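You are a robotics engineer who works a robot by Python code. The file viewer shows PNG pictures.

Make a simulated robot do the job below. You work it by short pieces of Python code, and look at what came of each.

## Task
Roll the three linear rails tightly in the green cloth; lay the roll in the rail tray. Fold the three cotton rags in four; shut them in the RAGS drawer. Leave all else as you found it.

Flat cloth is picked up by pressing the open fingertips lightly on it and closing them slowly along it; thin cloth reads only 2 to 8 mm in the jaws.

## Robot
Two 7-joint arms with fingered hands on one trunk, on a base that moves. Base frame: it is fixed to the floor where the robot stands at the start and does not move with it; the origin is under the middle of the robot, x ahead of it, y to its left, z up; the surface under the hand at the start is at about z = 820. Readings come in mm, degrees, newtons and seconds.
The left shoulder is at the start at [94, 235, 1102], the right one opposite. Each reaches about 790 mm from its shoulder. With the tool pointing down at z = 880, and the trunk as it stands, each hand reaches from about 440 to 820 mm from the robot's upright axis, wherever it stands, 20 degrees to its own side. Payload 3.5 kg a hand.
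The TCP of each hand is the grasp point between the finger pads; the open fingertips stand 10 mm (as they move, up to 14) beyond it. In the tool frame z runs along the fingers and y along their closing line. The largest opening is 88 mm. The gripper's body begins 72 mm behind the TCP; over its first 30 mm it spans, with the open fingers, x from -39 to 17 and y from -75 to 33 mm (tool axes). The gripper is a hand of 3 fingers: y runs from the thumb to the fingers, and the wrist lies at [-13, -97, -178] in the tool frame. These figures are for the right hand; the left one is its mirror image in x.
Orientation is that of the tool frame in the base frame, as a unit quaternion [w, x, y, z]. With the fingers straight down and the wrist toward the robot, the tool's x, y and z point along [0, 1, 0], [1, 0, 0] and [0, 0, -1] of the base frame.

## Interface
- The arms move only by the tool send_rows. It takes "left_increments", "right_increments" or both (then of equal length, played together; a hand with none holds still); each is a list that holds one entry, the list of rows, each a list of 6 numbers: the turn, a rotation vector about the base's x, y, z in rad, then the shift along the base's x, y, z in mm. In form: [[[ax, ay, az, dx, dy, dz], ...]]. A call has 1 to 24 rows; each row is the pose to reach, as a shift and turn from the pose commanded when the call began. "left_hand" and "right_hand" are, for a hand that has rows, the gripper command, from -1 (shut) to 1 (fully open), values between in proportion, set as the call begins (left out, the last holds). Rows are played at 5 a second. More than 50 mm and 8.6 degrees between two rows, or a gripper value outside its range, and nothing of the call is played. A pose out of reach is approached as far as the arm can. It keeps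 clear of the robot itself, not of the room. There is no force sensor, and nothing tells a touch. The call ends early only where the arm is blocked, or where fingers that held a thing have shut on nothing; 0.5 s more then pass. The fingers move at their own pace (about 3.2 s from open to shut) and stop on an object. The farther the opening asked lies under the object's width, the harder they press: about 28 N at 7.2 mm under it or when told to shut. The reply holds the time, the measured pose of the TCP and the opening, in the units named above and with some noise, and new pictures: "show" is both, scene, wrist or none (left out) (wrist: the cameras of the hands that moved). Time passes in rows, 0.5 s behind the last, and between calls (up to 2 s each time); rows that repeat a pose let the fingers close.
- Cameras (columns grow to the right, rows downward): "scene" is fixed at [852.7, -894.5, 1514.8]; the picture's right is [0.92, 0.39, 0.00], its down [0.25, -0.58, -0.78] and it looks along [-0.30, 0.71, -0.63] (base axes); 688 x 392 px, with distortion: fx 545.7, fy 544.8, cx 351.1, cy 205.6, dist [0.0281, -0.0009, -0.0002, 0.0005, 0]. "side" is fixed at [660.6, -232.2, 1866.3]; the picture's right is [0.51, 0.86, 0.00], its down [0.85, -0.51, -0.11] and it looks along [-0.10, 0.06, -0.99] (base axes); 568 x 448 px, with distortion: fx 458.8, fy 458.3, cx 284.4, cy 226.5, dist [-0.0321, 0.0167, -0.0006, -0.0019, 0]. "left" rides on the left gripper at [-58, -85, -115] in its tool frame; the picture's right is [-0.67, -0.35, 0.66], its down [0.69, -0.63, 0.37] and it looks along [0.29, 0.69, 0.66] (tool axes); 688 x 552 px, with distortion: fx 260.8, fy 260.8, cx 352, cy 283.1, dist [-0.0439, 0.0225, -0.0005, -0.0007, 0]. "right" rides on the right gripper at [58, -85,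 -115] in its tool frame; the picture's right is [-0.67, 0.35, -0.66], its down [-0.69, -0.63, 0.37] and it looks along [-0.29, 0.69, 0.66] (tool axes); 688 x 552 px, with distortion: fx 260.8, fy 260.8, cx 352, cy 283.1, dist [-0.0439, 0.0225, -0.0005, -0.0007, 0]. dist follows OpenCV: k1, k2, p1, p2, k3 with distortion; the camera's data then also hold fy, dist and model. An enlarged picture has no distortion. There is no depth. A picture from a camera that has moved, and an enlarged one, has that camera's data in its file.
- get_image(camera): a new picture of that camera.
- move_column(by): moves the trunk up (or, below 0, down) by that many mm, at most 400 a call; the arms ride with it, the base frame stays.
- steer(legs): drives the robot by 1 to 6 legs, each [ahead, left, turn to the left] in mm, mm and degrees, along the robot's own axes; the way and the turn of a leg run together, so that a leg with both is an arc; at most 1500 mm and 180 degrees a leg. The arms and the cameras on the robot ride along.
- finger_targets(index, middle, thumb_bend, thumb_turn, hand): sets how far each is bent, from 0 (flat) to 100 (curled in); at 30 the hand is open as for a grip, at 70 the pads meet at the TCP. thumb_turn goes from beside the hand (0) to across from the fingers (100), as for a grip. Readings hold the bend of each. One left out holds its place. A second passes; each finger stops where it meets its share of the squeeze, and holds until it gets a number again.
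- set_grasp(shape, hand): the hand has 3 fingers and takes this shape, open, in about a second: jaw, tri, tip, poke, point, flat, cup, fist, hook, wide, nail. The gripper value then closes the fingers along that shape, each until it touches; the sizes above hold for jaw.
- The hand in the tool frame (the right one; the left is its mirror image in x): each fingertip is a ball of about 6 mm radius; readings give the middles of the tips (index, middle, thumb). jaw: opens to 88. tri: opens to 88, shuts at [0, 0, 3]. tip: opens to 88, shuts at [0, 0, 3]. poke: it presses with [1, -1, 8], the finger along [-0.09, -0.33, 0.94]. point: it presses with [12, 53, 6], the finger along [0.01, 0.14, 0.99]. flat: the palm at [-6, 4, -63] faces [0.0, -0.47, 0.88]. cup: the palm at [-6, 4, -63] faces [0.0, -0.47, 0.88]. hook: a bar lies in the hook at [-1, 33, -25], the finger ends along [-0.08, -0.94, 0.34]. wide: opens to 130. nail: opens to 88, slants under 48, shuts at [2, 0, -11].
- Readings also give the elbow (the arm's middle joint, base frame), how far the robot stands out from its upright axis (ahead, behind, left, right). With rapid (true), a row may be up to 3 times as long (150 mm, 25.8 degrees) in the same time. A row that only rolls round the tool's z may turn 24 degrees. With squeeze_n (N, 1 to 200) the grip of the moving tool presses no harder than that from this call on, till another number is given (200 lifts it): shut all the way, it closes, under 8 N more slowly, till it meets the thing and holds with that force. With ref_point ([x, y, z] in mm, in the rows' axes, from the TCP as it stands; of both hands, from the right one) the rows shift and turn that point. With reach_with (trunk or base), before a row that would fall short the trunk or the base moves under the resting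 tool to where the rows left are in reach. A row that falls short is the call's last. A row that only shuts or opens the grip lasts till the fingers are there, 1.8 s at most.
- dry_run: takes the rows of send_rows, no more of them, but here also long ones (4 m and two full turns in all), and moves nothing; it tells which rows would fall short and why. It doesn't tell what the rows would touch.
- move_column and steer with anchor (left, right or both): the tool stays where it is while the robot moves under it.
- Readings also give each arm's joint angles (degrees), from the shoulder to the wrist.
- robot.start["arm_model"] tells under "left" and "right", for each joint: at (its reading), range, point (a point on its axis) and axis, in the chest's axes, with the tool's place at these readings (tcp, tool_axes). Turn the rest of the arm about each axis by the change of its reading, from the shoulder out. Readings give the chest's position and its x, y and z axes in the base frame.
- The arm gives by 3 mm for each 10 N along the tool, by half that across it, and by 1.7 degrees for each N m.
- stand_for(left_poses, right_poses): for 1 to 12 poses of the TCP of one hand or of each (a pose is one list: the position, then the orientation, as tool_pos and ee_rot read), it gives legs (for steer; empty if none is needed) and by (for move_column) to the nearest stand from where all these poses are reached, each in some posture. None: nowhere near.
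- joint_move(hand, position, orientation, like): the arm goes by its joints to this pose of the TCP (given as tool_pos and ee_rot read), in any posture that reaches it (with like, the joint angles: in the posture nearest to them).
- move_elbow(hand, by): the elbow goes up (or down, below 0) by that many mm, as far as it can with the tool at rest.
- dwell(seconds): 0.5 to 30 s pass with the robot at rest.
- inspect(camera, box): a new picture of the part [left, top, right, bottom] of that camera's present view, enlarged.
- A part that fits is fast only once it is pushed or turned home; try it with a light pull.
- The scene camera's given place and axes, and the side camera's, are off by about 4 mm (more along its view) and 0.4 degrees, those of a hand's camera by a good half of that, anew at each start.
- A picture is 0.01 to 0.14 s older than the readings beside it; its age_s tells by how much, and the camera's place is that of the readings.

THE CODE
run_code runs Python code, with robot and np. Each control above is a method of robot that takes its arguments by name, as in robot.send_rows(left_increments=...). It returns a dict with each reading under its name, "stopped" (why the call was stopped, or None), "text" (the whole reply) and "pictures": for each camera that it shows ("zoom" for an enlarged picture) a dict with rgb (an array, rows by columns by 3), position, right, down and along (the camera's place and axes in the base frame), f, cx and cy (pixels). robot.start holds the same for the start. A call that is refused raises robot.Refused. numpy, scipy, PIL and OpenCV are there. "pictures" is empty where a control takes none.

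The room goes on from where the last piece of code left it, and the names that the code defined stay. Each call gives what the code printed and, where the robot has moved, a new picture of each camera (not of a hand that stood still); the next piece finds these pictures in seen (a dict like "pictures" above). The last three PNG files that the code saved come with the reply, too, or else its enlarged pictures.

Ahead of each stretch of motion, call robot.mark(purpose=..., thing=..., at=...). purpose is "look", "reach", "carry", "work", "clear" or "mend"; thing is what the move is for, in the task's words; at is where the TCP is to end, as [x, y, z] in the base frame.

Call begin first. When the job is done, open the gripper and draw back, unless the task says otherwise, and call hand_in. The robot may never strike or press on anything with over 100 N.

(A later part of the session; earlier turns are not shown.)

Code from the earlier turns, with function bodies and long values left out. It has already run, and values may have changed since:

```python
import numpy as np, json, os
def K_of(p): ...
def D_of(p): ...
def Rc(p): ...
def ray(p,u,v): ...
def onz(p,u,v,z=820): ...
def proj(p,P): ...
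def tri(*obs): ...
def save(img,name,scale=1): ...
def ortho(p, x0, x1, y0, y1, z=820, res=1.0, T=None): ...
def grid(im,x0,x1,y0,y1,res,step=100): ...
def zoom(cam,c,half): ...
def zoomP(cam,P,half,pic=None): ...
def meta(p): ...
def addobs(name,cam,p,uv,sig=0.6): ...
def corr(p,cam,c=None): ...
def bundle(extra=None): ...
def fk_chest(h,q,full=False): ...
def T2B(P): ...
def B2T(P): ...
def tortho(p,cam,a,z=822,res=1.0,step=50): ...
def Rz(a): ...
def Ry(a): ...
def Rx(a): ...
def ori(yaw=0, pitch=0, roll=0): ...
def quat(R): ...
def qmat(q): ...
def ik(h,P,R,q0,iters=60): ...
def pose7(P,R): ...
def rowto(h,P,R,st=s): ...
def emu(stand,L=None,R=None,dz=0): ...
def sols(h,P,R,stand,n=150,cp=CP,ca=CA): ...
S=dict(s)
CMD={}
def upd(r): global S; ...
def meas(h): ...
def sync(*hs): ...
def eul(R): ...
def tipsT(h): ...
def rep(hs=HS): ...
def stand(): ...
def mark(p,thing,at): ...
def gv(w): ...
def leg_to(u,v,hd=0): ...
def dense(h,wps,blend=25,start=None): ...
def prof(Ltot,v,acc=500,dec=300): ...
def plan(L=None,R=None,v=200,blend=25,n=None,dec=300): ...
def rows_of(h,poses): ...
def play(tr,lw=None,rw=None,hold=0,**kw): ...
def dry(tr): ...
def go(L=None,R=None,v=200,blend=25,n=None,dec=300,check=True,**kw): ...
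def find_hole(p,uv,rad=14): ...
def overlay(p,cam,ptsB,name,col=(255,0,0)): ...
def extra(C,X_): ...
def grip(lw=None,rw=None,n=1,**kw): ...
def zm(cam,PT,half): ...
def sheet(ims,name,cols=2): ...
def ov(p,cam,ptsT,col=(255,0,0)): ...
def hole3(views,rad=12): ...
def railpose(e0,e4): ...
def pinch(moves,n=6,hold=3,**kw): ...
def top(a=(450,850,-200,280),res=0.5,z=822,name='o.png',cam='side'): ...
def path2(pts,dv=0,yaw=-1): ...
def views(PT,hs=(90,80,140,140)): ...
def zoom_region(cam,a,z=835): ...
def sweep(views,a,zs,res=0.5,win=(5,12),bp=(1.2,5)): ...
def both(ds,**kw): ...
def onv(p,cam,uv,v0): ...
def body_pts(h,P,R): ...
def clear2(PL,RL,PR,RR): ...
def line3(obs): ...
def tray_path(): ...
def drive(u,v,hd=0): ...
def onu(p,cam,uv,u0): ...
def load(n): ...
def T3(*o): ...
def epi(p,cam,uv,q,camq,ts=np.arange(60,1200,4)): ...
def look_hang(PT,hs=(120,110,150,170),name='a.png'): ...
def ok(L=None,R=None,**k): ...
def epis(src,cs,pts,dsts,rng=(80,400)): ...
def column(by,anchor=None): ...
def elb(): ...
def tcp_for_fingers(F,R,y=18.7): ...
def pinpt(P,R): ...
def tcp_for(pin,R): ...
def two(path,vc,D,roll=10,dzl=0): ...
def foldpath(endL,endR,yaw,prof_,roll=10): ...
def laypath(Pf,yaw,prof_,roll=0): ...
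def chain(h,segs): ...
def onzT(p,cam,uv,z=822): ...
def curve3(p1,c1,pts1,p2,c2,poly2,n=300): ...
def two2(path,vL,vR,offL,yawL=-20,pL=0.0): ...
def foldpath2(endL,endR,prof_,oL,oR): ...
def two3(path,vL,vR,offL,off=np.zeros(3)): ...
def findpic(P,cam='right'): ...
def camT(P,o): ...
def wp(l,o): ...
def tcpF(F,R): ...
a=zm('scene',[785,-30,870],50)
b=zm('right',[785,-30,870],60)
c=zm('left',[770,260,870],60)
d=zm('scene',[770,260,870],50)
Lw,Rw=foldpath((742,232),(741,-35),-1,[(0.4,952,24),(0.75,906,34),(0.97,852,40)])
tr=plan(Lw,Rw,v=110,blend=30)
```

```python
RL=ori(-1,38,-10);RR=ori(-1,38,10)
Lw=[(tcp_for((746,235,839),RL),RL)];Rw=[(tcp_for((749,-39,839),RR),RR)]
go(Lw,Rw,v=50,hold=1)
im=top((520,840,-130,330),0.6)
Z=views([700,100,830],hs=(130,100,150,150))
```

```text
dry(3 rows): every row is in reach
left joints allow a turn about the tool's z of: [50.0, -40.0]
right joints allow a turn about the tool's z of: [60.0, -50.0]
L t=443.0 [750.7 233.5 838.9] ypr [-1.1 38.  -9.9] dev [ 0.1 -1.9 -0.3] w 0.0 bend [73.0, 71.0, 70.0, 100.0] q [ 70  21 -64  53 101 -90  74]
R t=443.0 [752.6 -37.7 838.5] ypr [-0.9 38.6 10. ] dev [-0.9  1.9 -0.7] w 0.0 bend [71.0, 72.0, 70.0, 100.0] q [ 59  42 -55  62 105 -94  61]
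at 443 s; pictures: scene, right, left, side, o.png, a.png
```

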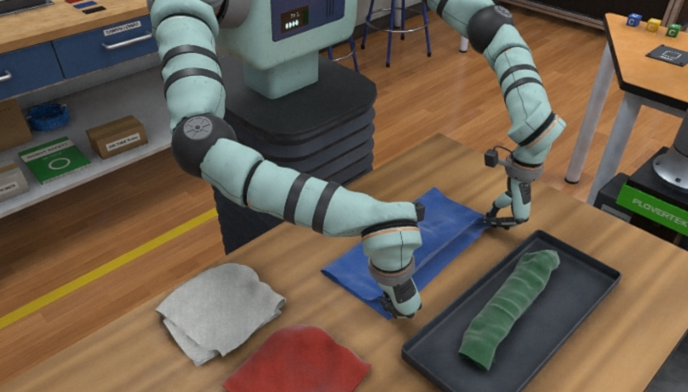

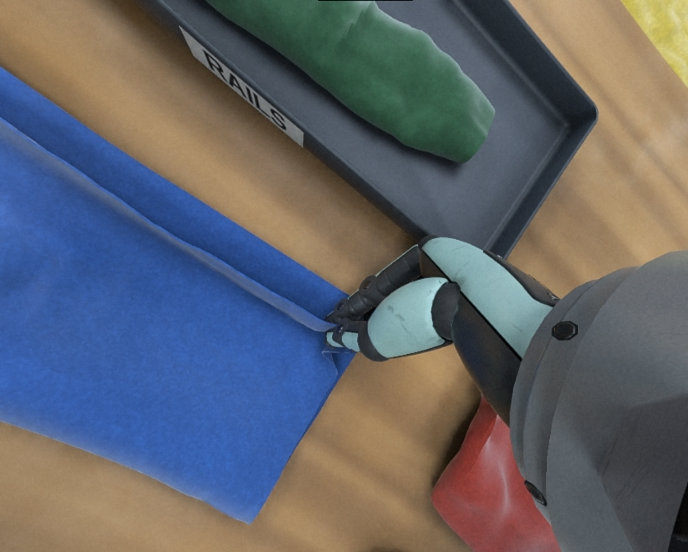

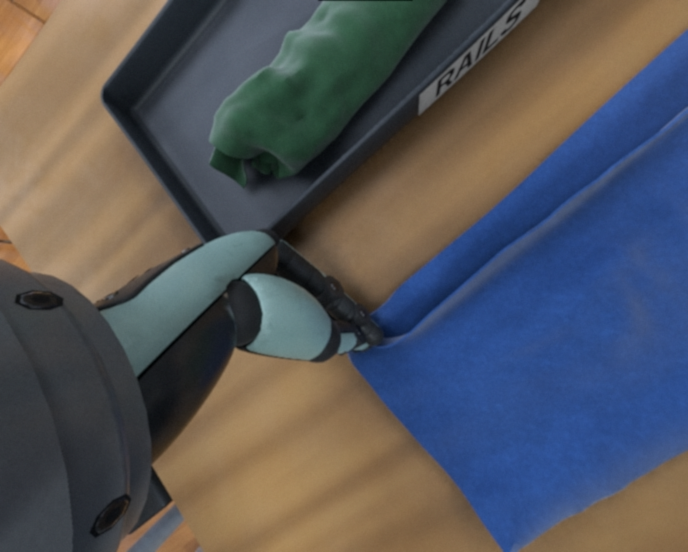

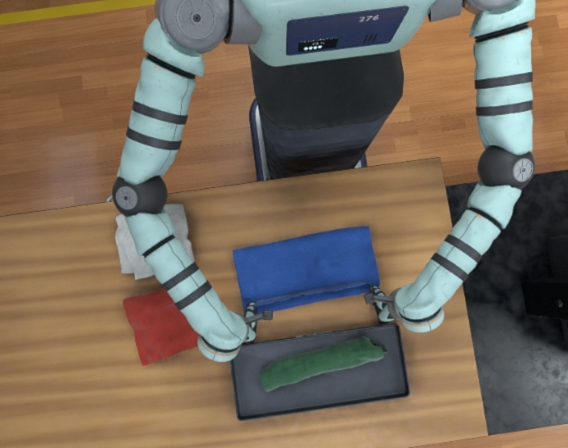

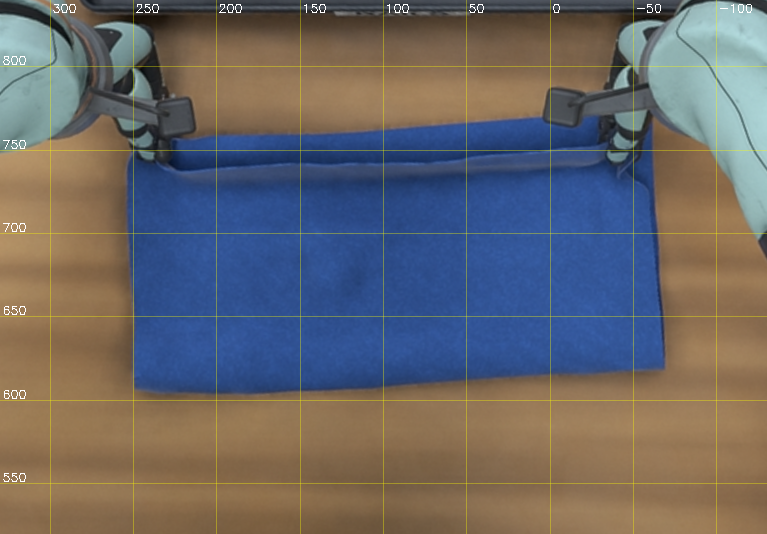

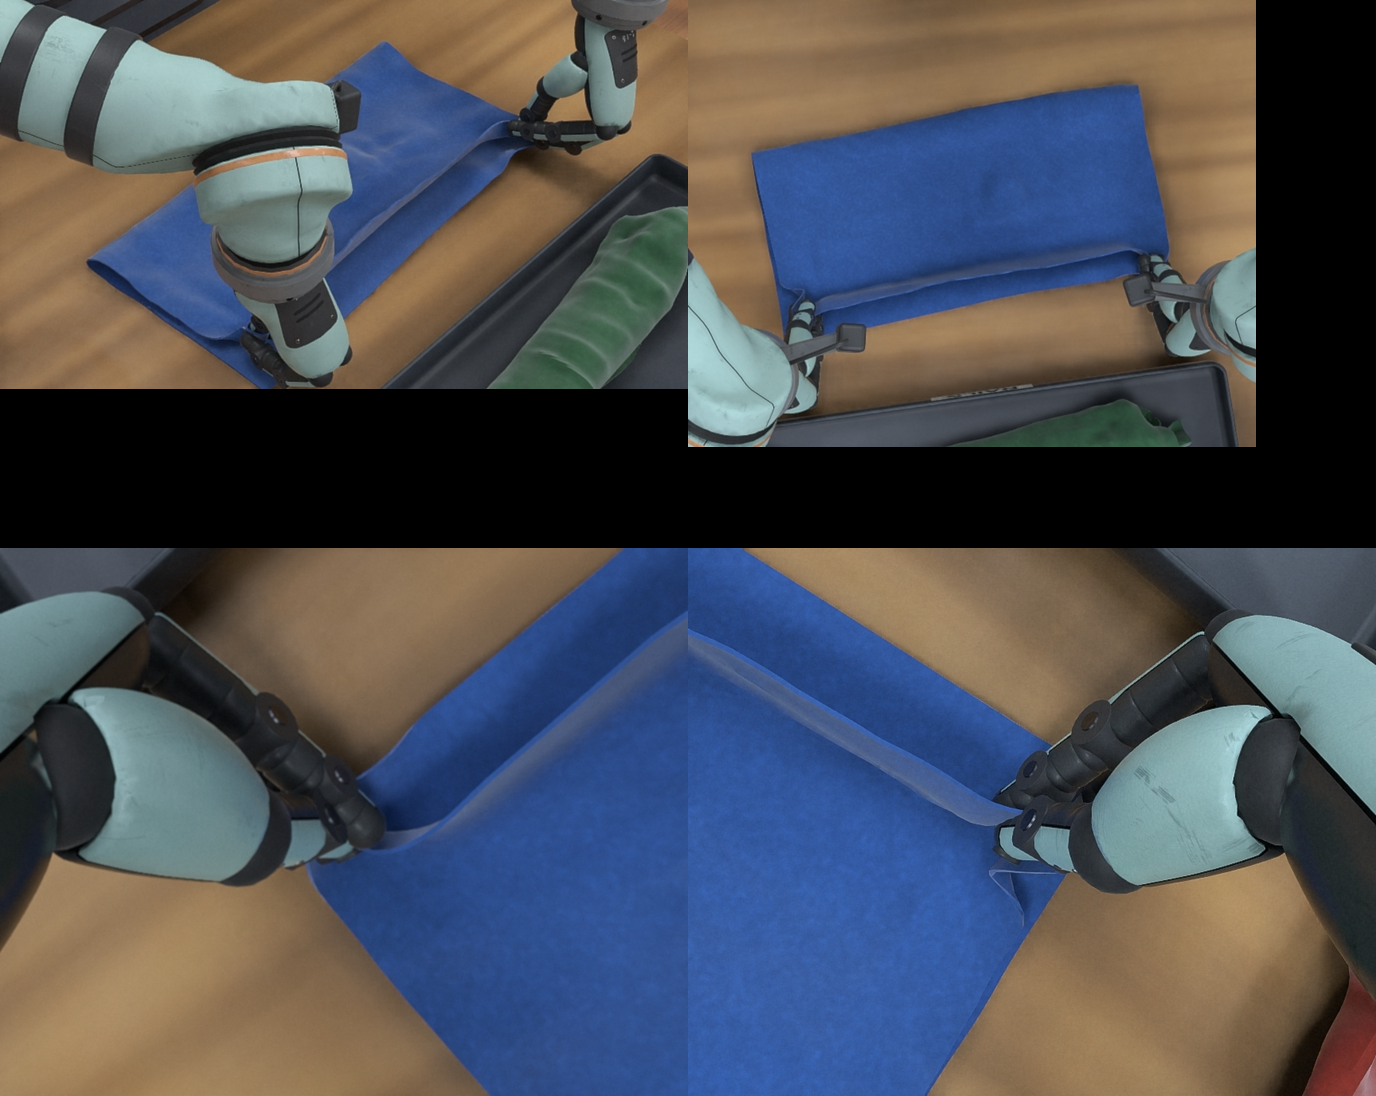

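```python
PL,PR=CMD['left'][0],CMD['right'][0]
mark('clear','blue cotton rag',PR+[30,0,70])
grip(lw=18,rw=18,n=3)
go([(PL+[18,0,3],RL),(PL+[30,2,22],RL),(PL+[32,6,70],ori(-1,30,-10))],[(PR+[18,0,3],RR),(PR+[30,-2,22],RR),(PR+[32,-4,70],ori(-1,30,10))],v=70,blend=10)
im=top((520,840,-130,330),0.6)
Z=views([700,100,830],hs=(130,100,200,200))
```

```text
left joints allow a turn about the tool's z of: [50.0, -40.0]
right joints allow a turn about the tool's z of: [60.0, -50.0]
L t=444.7 [750.5 235.5 840.2] ypr [-1.1 37.8 -9.7] dev [-0.1  0.   1. ] w 19.9 bend [62.0, 62.0, 60.0, 100.0] q [ 70  21 -64  53 101 -91  74]
R t=444.7 [752.9 -39.9 841. ] ypr [-1.1 38.2  9.7] dev [-0.7 -0.3  1.8] w 19.9 bend [61.0, 62.0, 61.0, 100.0] q [ 59  42 -55  62 105 -94  61]
dry(8 rows): every row is in reach
left joints allow a turn about the tool's z of: [60.0, -50.0]
right joints allow a turn about the tool's z of: [70.0, -60.0]
L t=446.7 [783.2 241.4 909.2] ypr [-1.1 30.  -9.6] dev [ 0.6 -0.1  0. ] w 19.6 bend [62.0, 61.0, 60.0, 100.0] q [ 75  27 -62  61 100 -92  78]
R t=446.7 [785.2 -43.5 909.2] ypr [-0.8 30.3 10.2] dev [-0.4  0.1  0. ] w 18.9 bend [62.0, 61.0, 61.0, 100.0] q [ 64  47 -52  68 104 -94  64]
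at 447 s; pictures: scene, right, left, side, o.png, a.png
```

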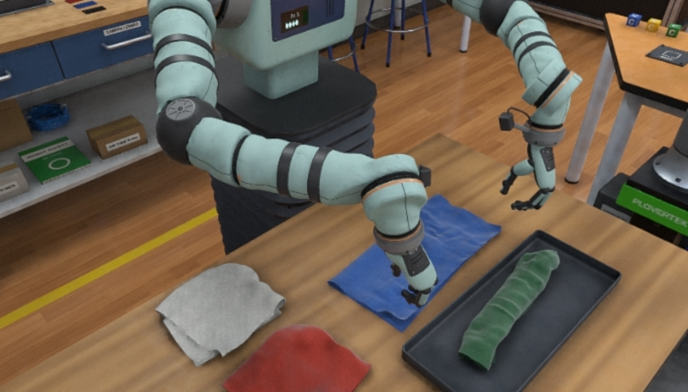

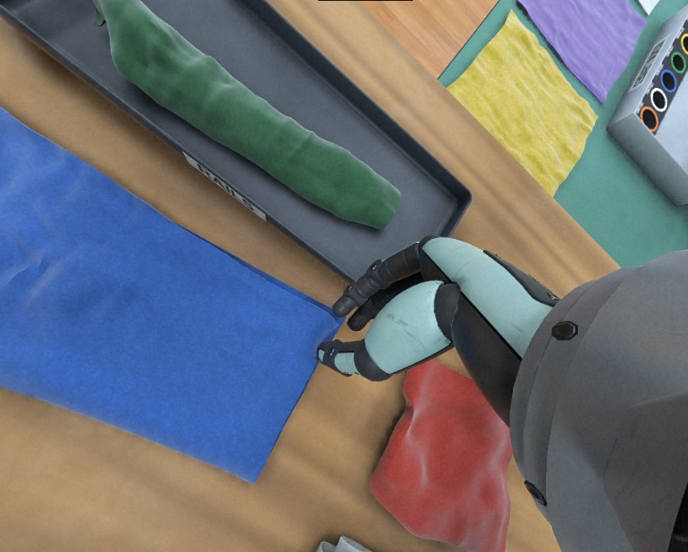

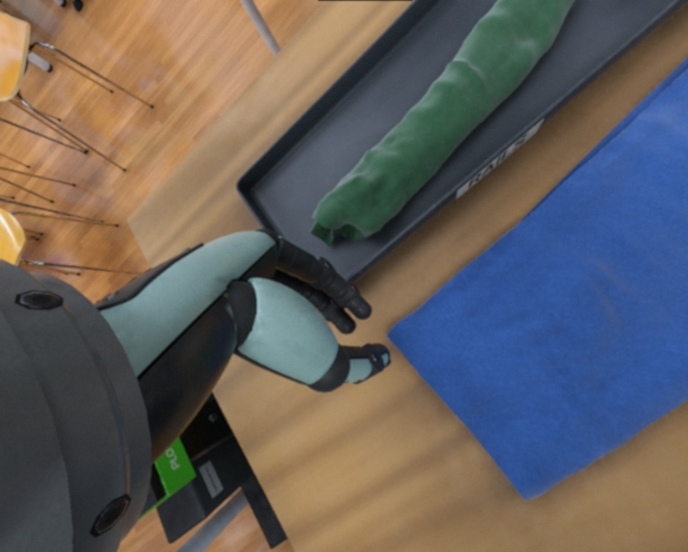

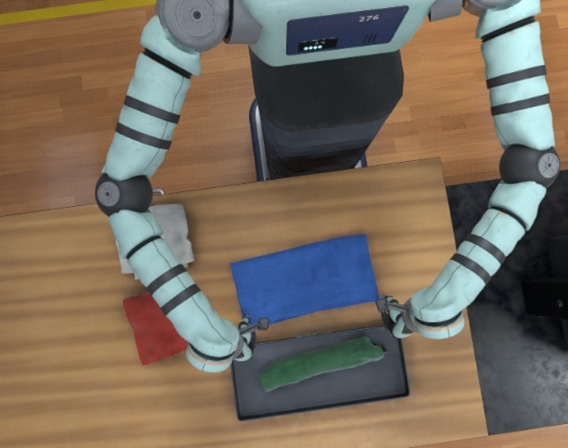

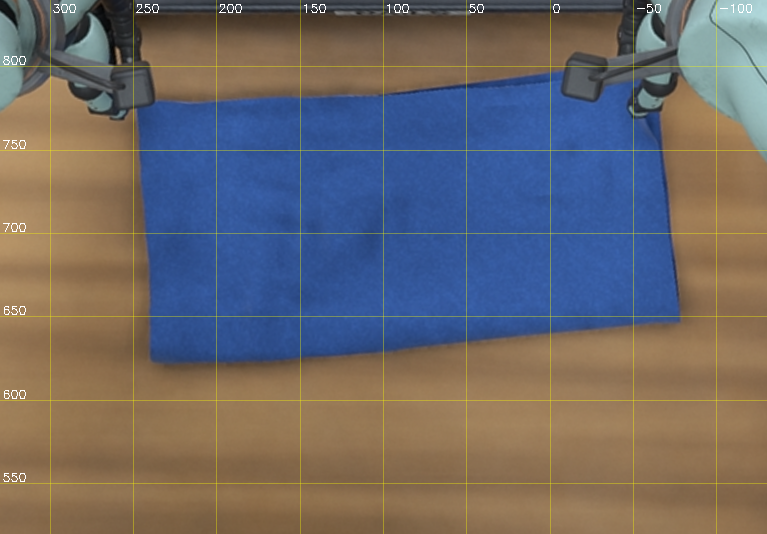

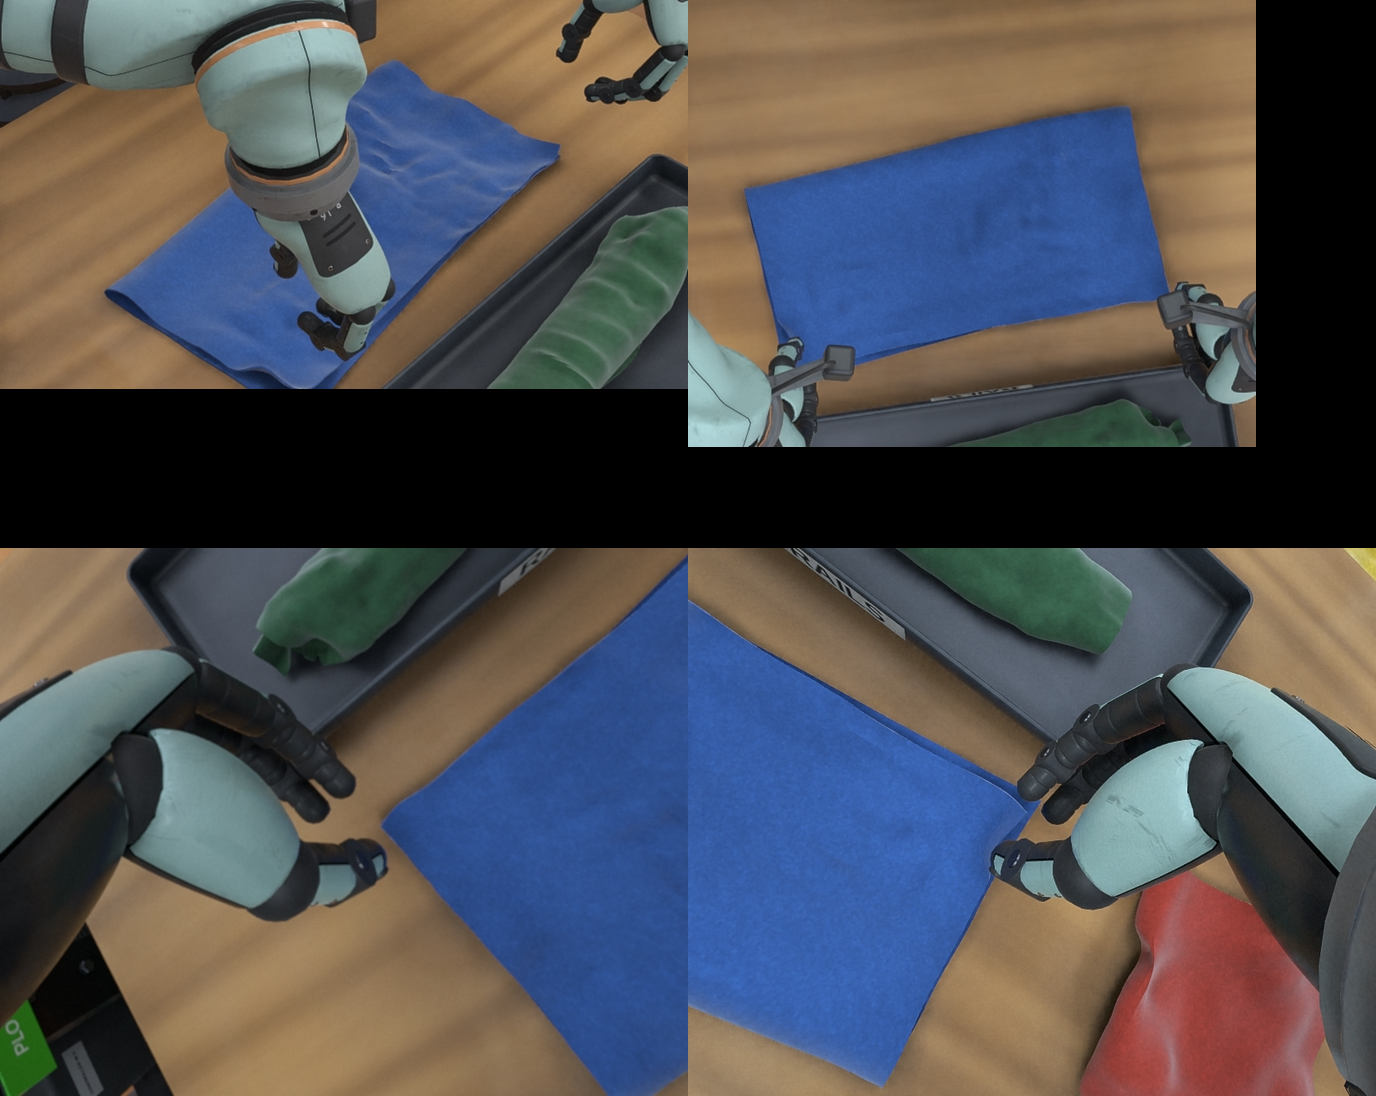

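```python
Rs=ori(94.2,-0.5,0)
Pc=np.array([707,88.5,830.])
Lw=[([740,330,990],ori(0,15,-10)),([640,400,1030],ori(0,0,-5))]
Rw=[([750,10,925],ori(45,14,5)),(Pc+[0,0,55],Rs),(Pc+[0,0,14],Rs)]
tr=plan(Lw,Rw,v=200,blend=30)
print(min(clear2(*l,*r) for l,r in zip(tr['left'],tr['right'])))
if dry(tr):
    mark('reach','blue cotton rag',Pc)
    play(tr,rw=43);elb()
im=top((520,840,-130,330),0.6)
p=robot.get_image(camera='right')['pictures']['right'];save(tortho(p,'right',(560,840,-130,330),z=825,res=0.6),'a.png')
print(tipsT('right').round(1))
```

```text
166.7416379941208
dry(18 rows): every row is in reach
left joints allow a turn about the tool's z of: [130.0, -40.0]
right joints allow a turn about the tool's z of: [160.0, -200.0]
L t=451.5 [ 640.8  399.2 1029.6] ypr [ 0.  -0.  -4.7] dev [ 0.8 -0.8 -0.4] w 19.6 bend [62.0, 61.0, 60.0, 100.0] q [ 62  79 -53 138  82 -90 106]
R t=451.5 [706.7  88.6 843.9] ypr [94.1 -0.4 -0.1] dev [-0.3  0.1 -0.1] w 42.3 bend [51.0, 50.0, 52.0, 100.0] q [ 47  35 -42  80 109 -85 -35]
elbows [[429.0, 691.0, 1209.0], [486.0, -171.0, 1030.0]]
[[699.9 114.8 840.6]
 [714.6 117.1 841.2]
 [708.3  60.6 841.6]]
at 452 s; pictures: scene, right, left, side, o.png, a.png
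```

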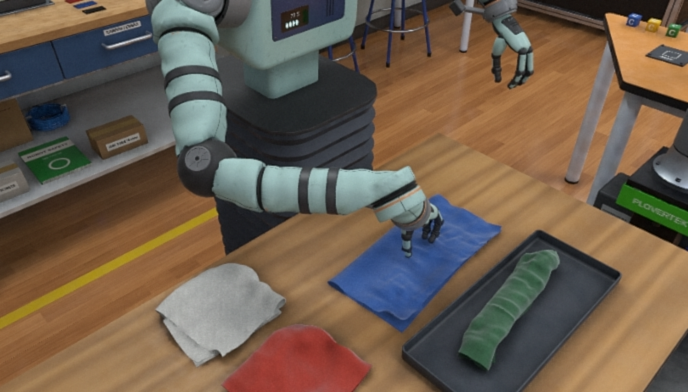

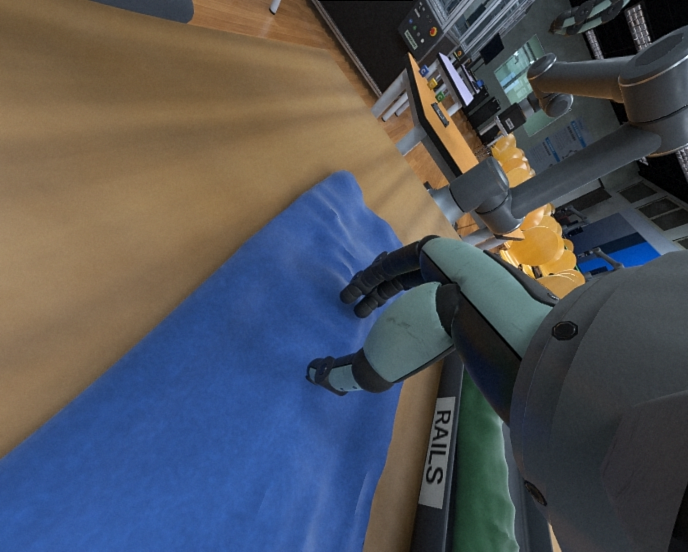

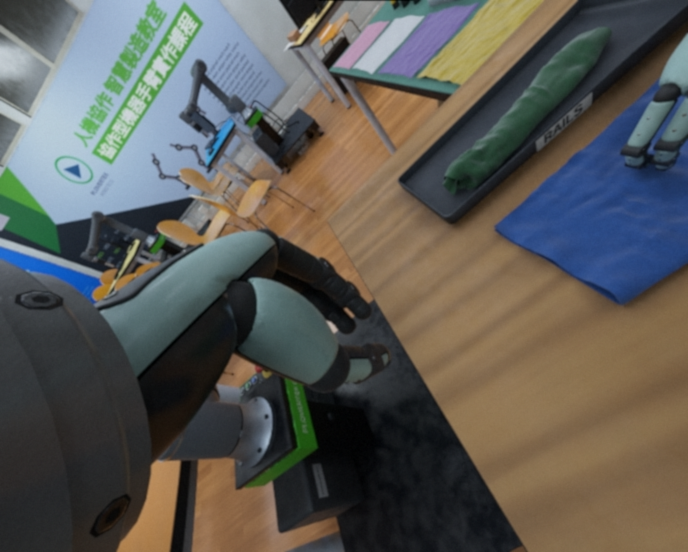

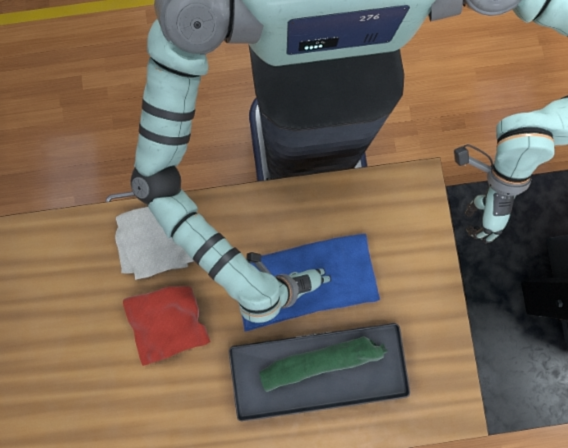

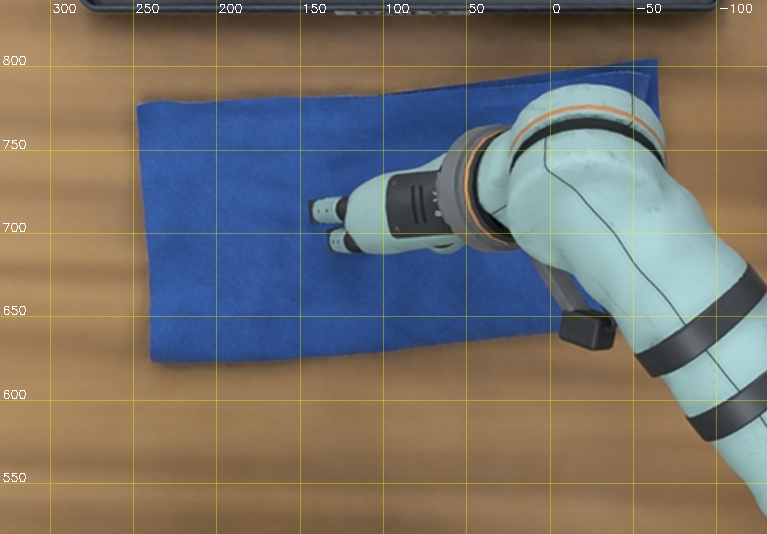

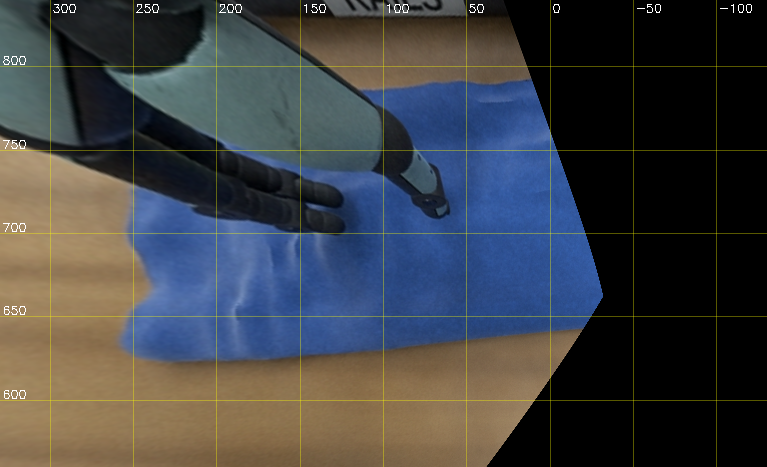

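```python
Rs=ori(94.2,-0.8,0)
Pc=np.array([707,87.5,829.8])
go(R=[(Pc,Rs)],v=50,hold=1,check=False)
mark('work','blue cotton rag',[690,-90,1005])
grip(rw=0,n=10)
print(S['right_fingertips'])
Z=views([707,88,830],hs=(120,100,120,130))
```

```text
right joints allow a turn about the tool's z of: [150.0, -190.0]
R t=452.5 [706.8  87.3 831.3] ypr [94.1 -0.4 -0.1] dev [-0.2 -0.2  1.5] w 42.7 bend [51.0, 51.0, 51.0, 100.0] q [ 46  34 -42  78 108 -84 -37]
right joints allow a turn about the tool's z of: [150.0, -190.0]
R t=456.7 [707.2  87.4 832.1] ypr [94.1 -0.4 -0.1] dev [ 0.2 -0.1  2.3] w 0.0 bend [69.0, 71.0, 69.0, 100.0] q [ 46  34 -42  78 108 -84 -37]
[[5.0, 3.2, 4.2], [-9.7, 2.7, 4.2], [0.1, -9.2, 3.5]]
at 457 s; pictures: scene, right, side, a.png
```

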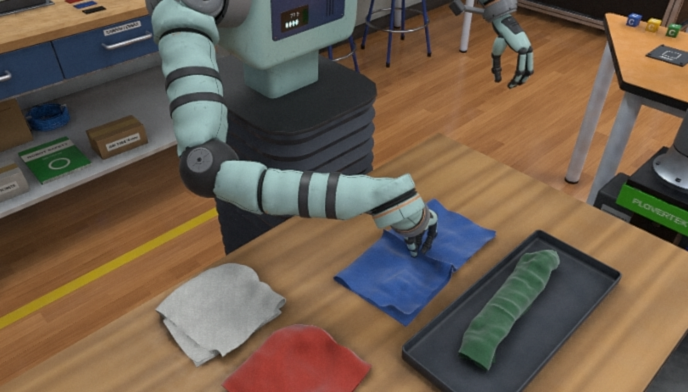

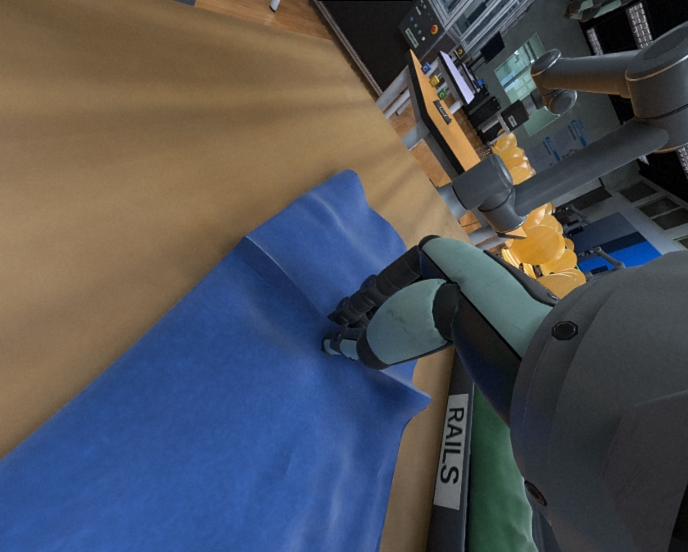

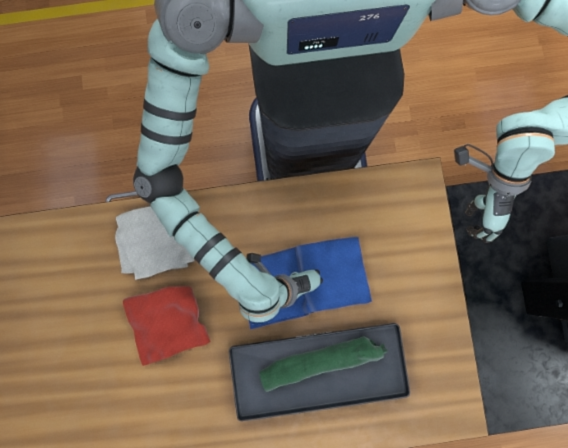

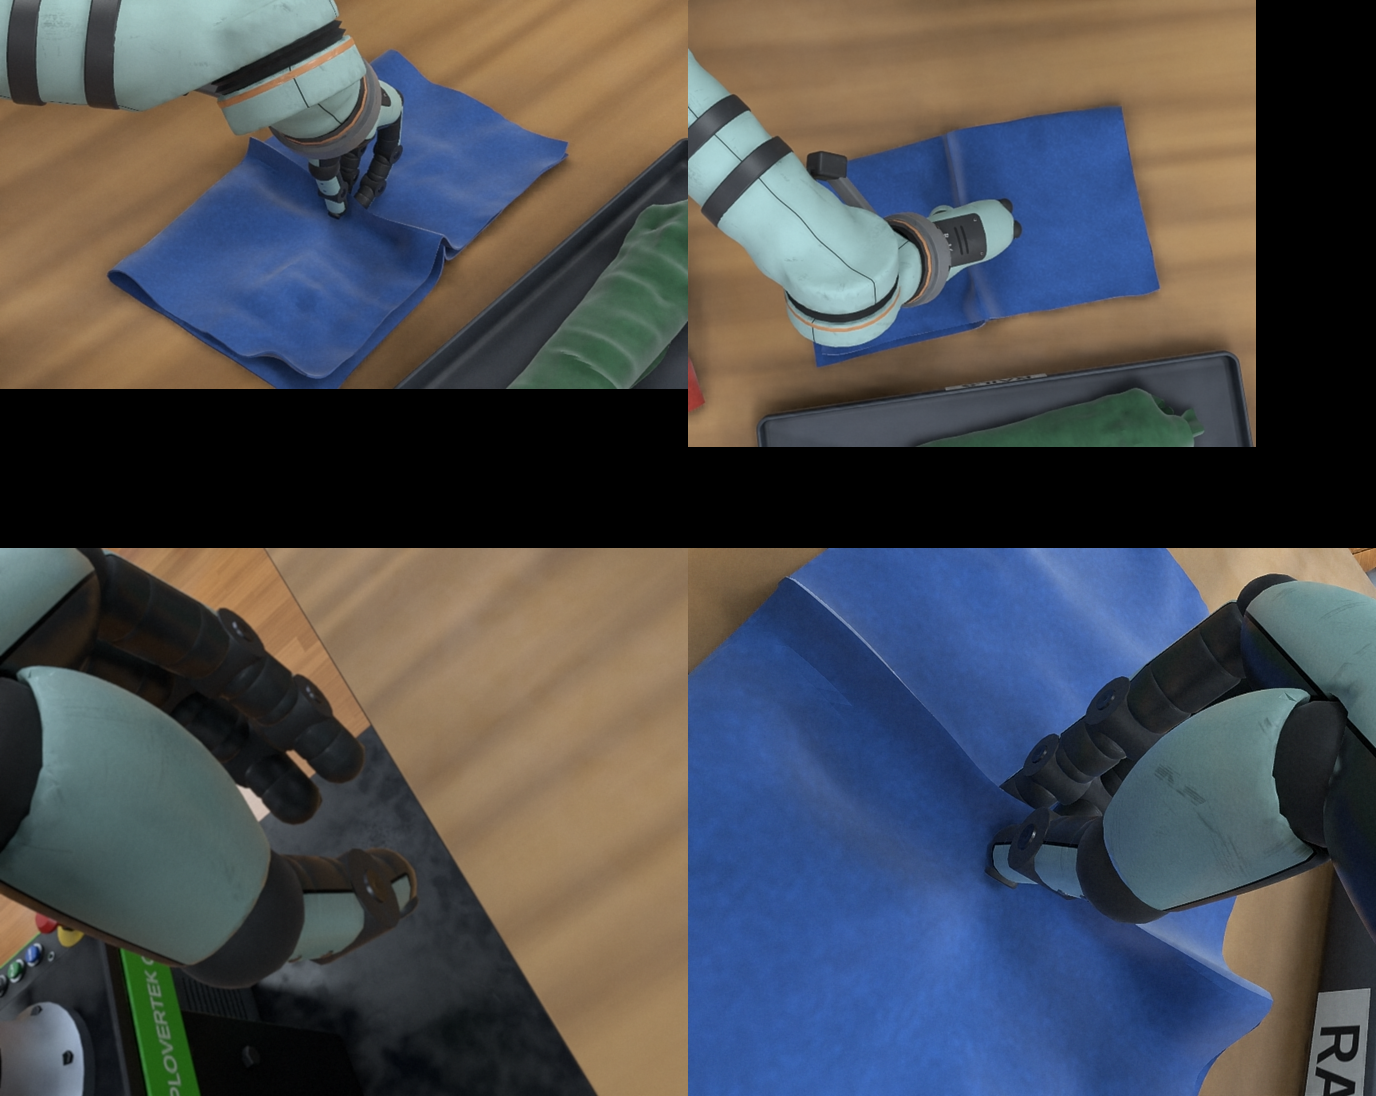

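```python
im=top((560,840,-130,330),0.5)
a=Z[0];save(tortho(a,'scene',(560,840,-130,330),z=824,res=0.5),'a.png')
```

```text
at 458 s; pictures: o.png, a.png
```

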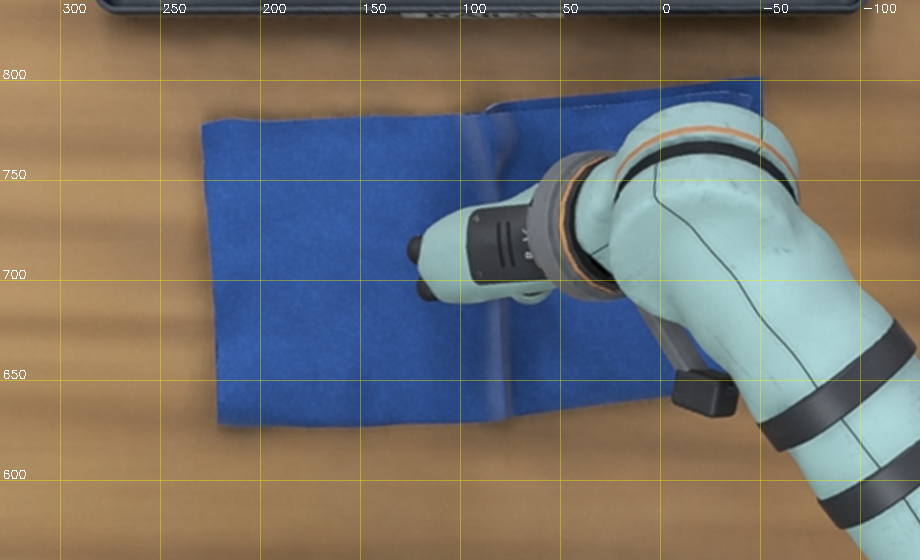

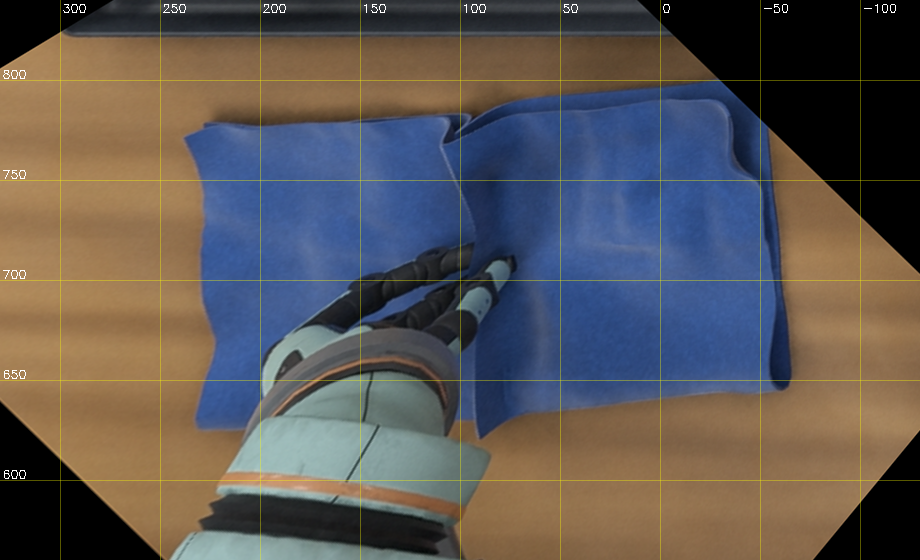

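```python
Wl=laypath((690,200),90,[(200,1008,12),(148,963,24),(90,910,33),(35,863,37),(0,841,36)])
Wup=[(Pc+[0,0,110],Rs),([700,60,1012],ori(92,3,0)),([693,8,1018],ori(90,9,0))]
print(ok(R=Wup+Wl),min(clear2(*CMD['left'],*w) for w in Wl))
mark('work','blue cotton rag',Wl[-1][0])
go(R=Wup,v=120,blend=40,hold=2)
print(S['right_fingertips'])
Z=look_hang([693,5,940],hs=(110,90,130,200))
```

```text
True 113.88564580790941
dry(12 rows): every row is in reach
right joints allow a turn about the tool's z of: [130.0, -50.0]
R t=460.6 [ 692.9    7.3 1018. ] ypr [90.1  8.9 -0. ] dev [-0.1 -0.7  0. ] w 0.0 bend [69.0, 71.0, 69.0, 100.0] q [  61   57  -41   98  128 -101  -10]
[[5.0, 3.2, 4.2], [-9.7, 2.7, 4.2], [0.1, -9.2, 3.5]]
at 461 s; pictures: scene, right, side, a.png
```

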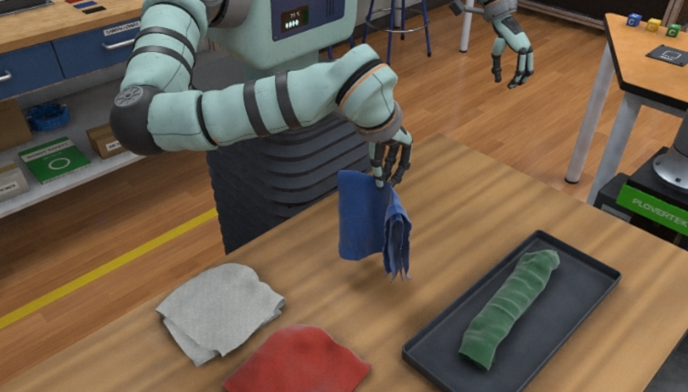

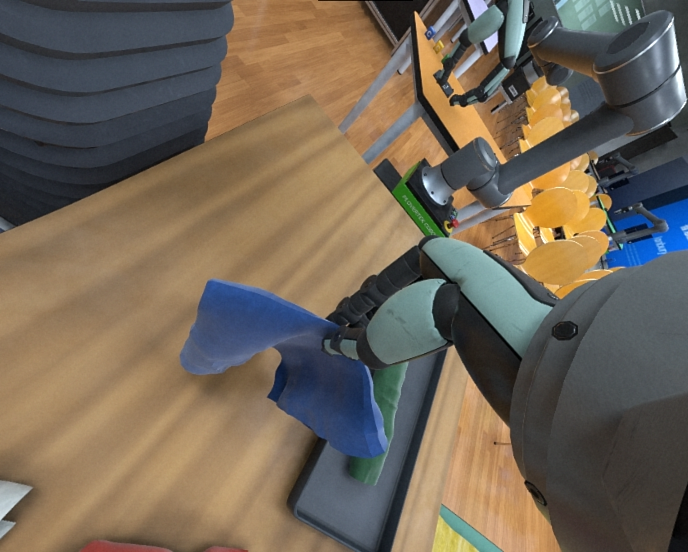

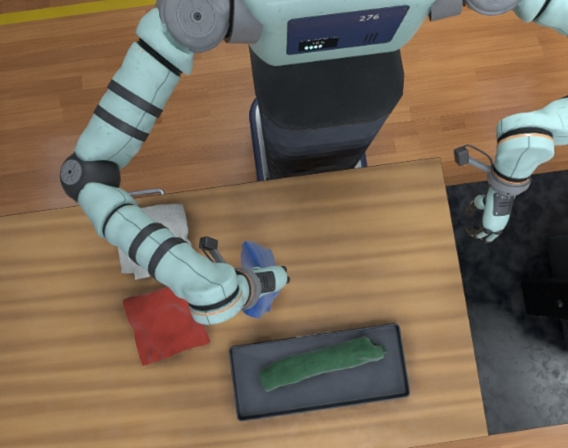

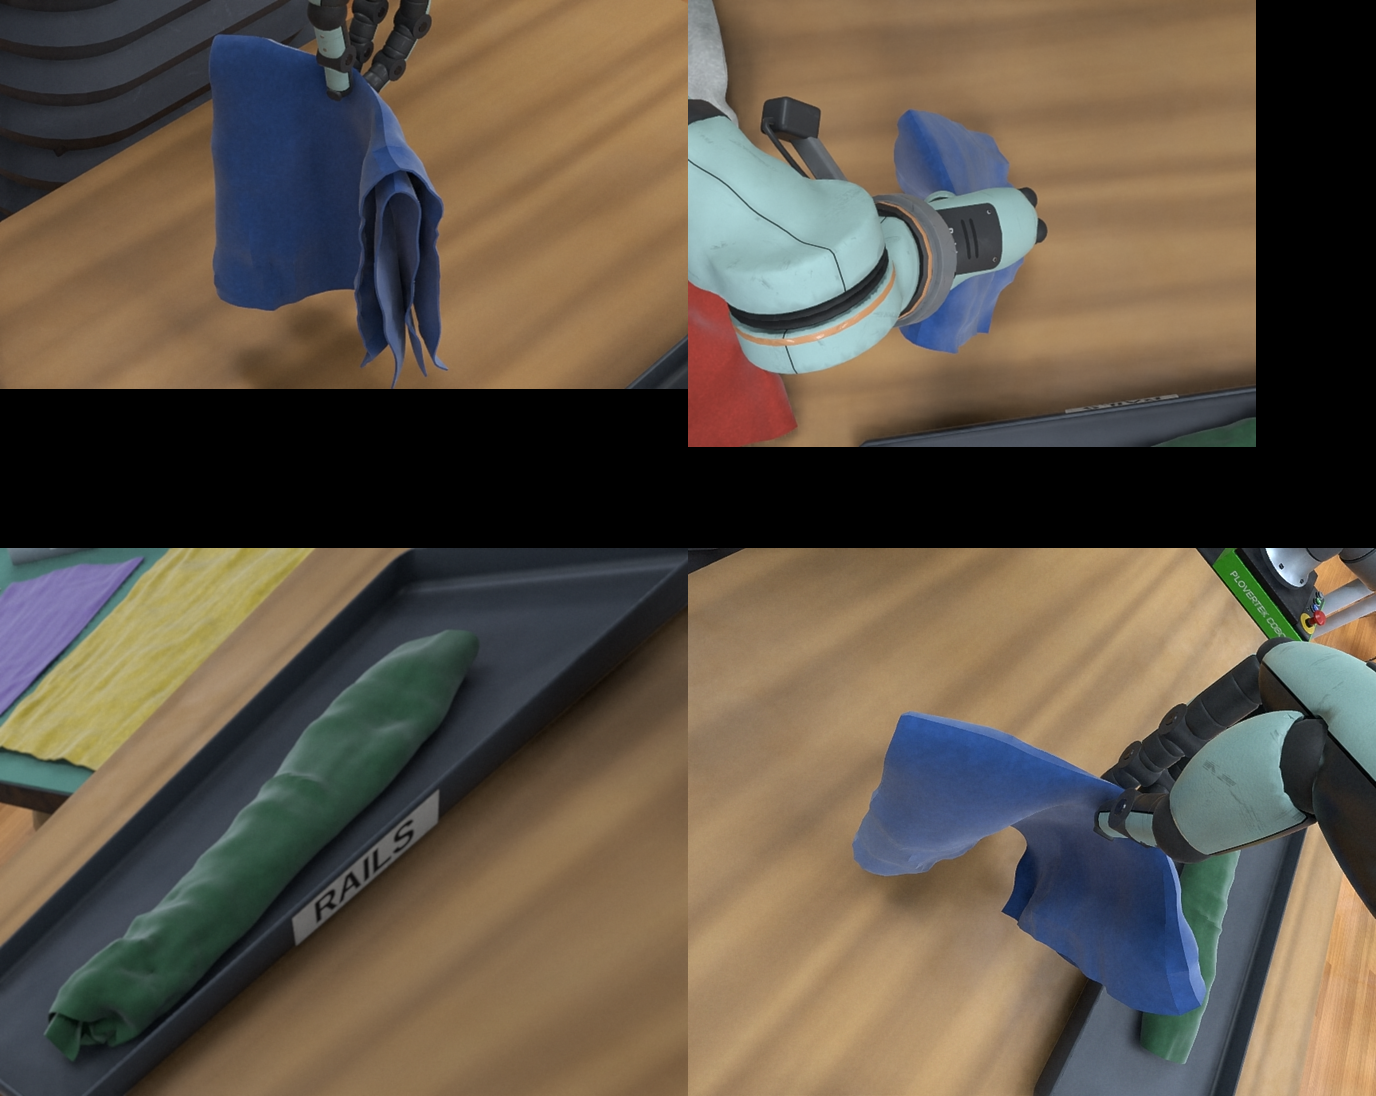

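```python
go(R=Wl[1:],v=120,blend=25,hold=1);elb()
print(S['right_fingertips'])
im=top((560,840,-30,330),0.5)
Z=look_hang([690,130,830],hs=(110,90,200,220))
```

```text
dry(13 rows): every row is in reach
right joints allow a turn about the tool's z of: [120.0, -30.0]
R t=465.3 [690.  204.8 841.2] ypr [89.8 36.1  0.2] dev [-0.   0.2 -0.2] w 0.0 bend [70.0, 71.0, 69.0, 100.0] q [  72   11  -69   63   97 -100    5]
elbows [[429.0, 691.0, 1209.0], [552.0, -13.0, 1088.0]]
[[4.6, 3.1, 4.5], [-8.8, 2.2, 2.9], [-0.1, -10.0, 2.0]]
at 465 s; pictures: scene, right, side, o.png, a.png
```

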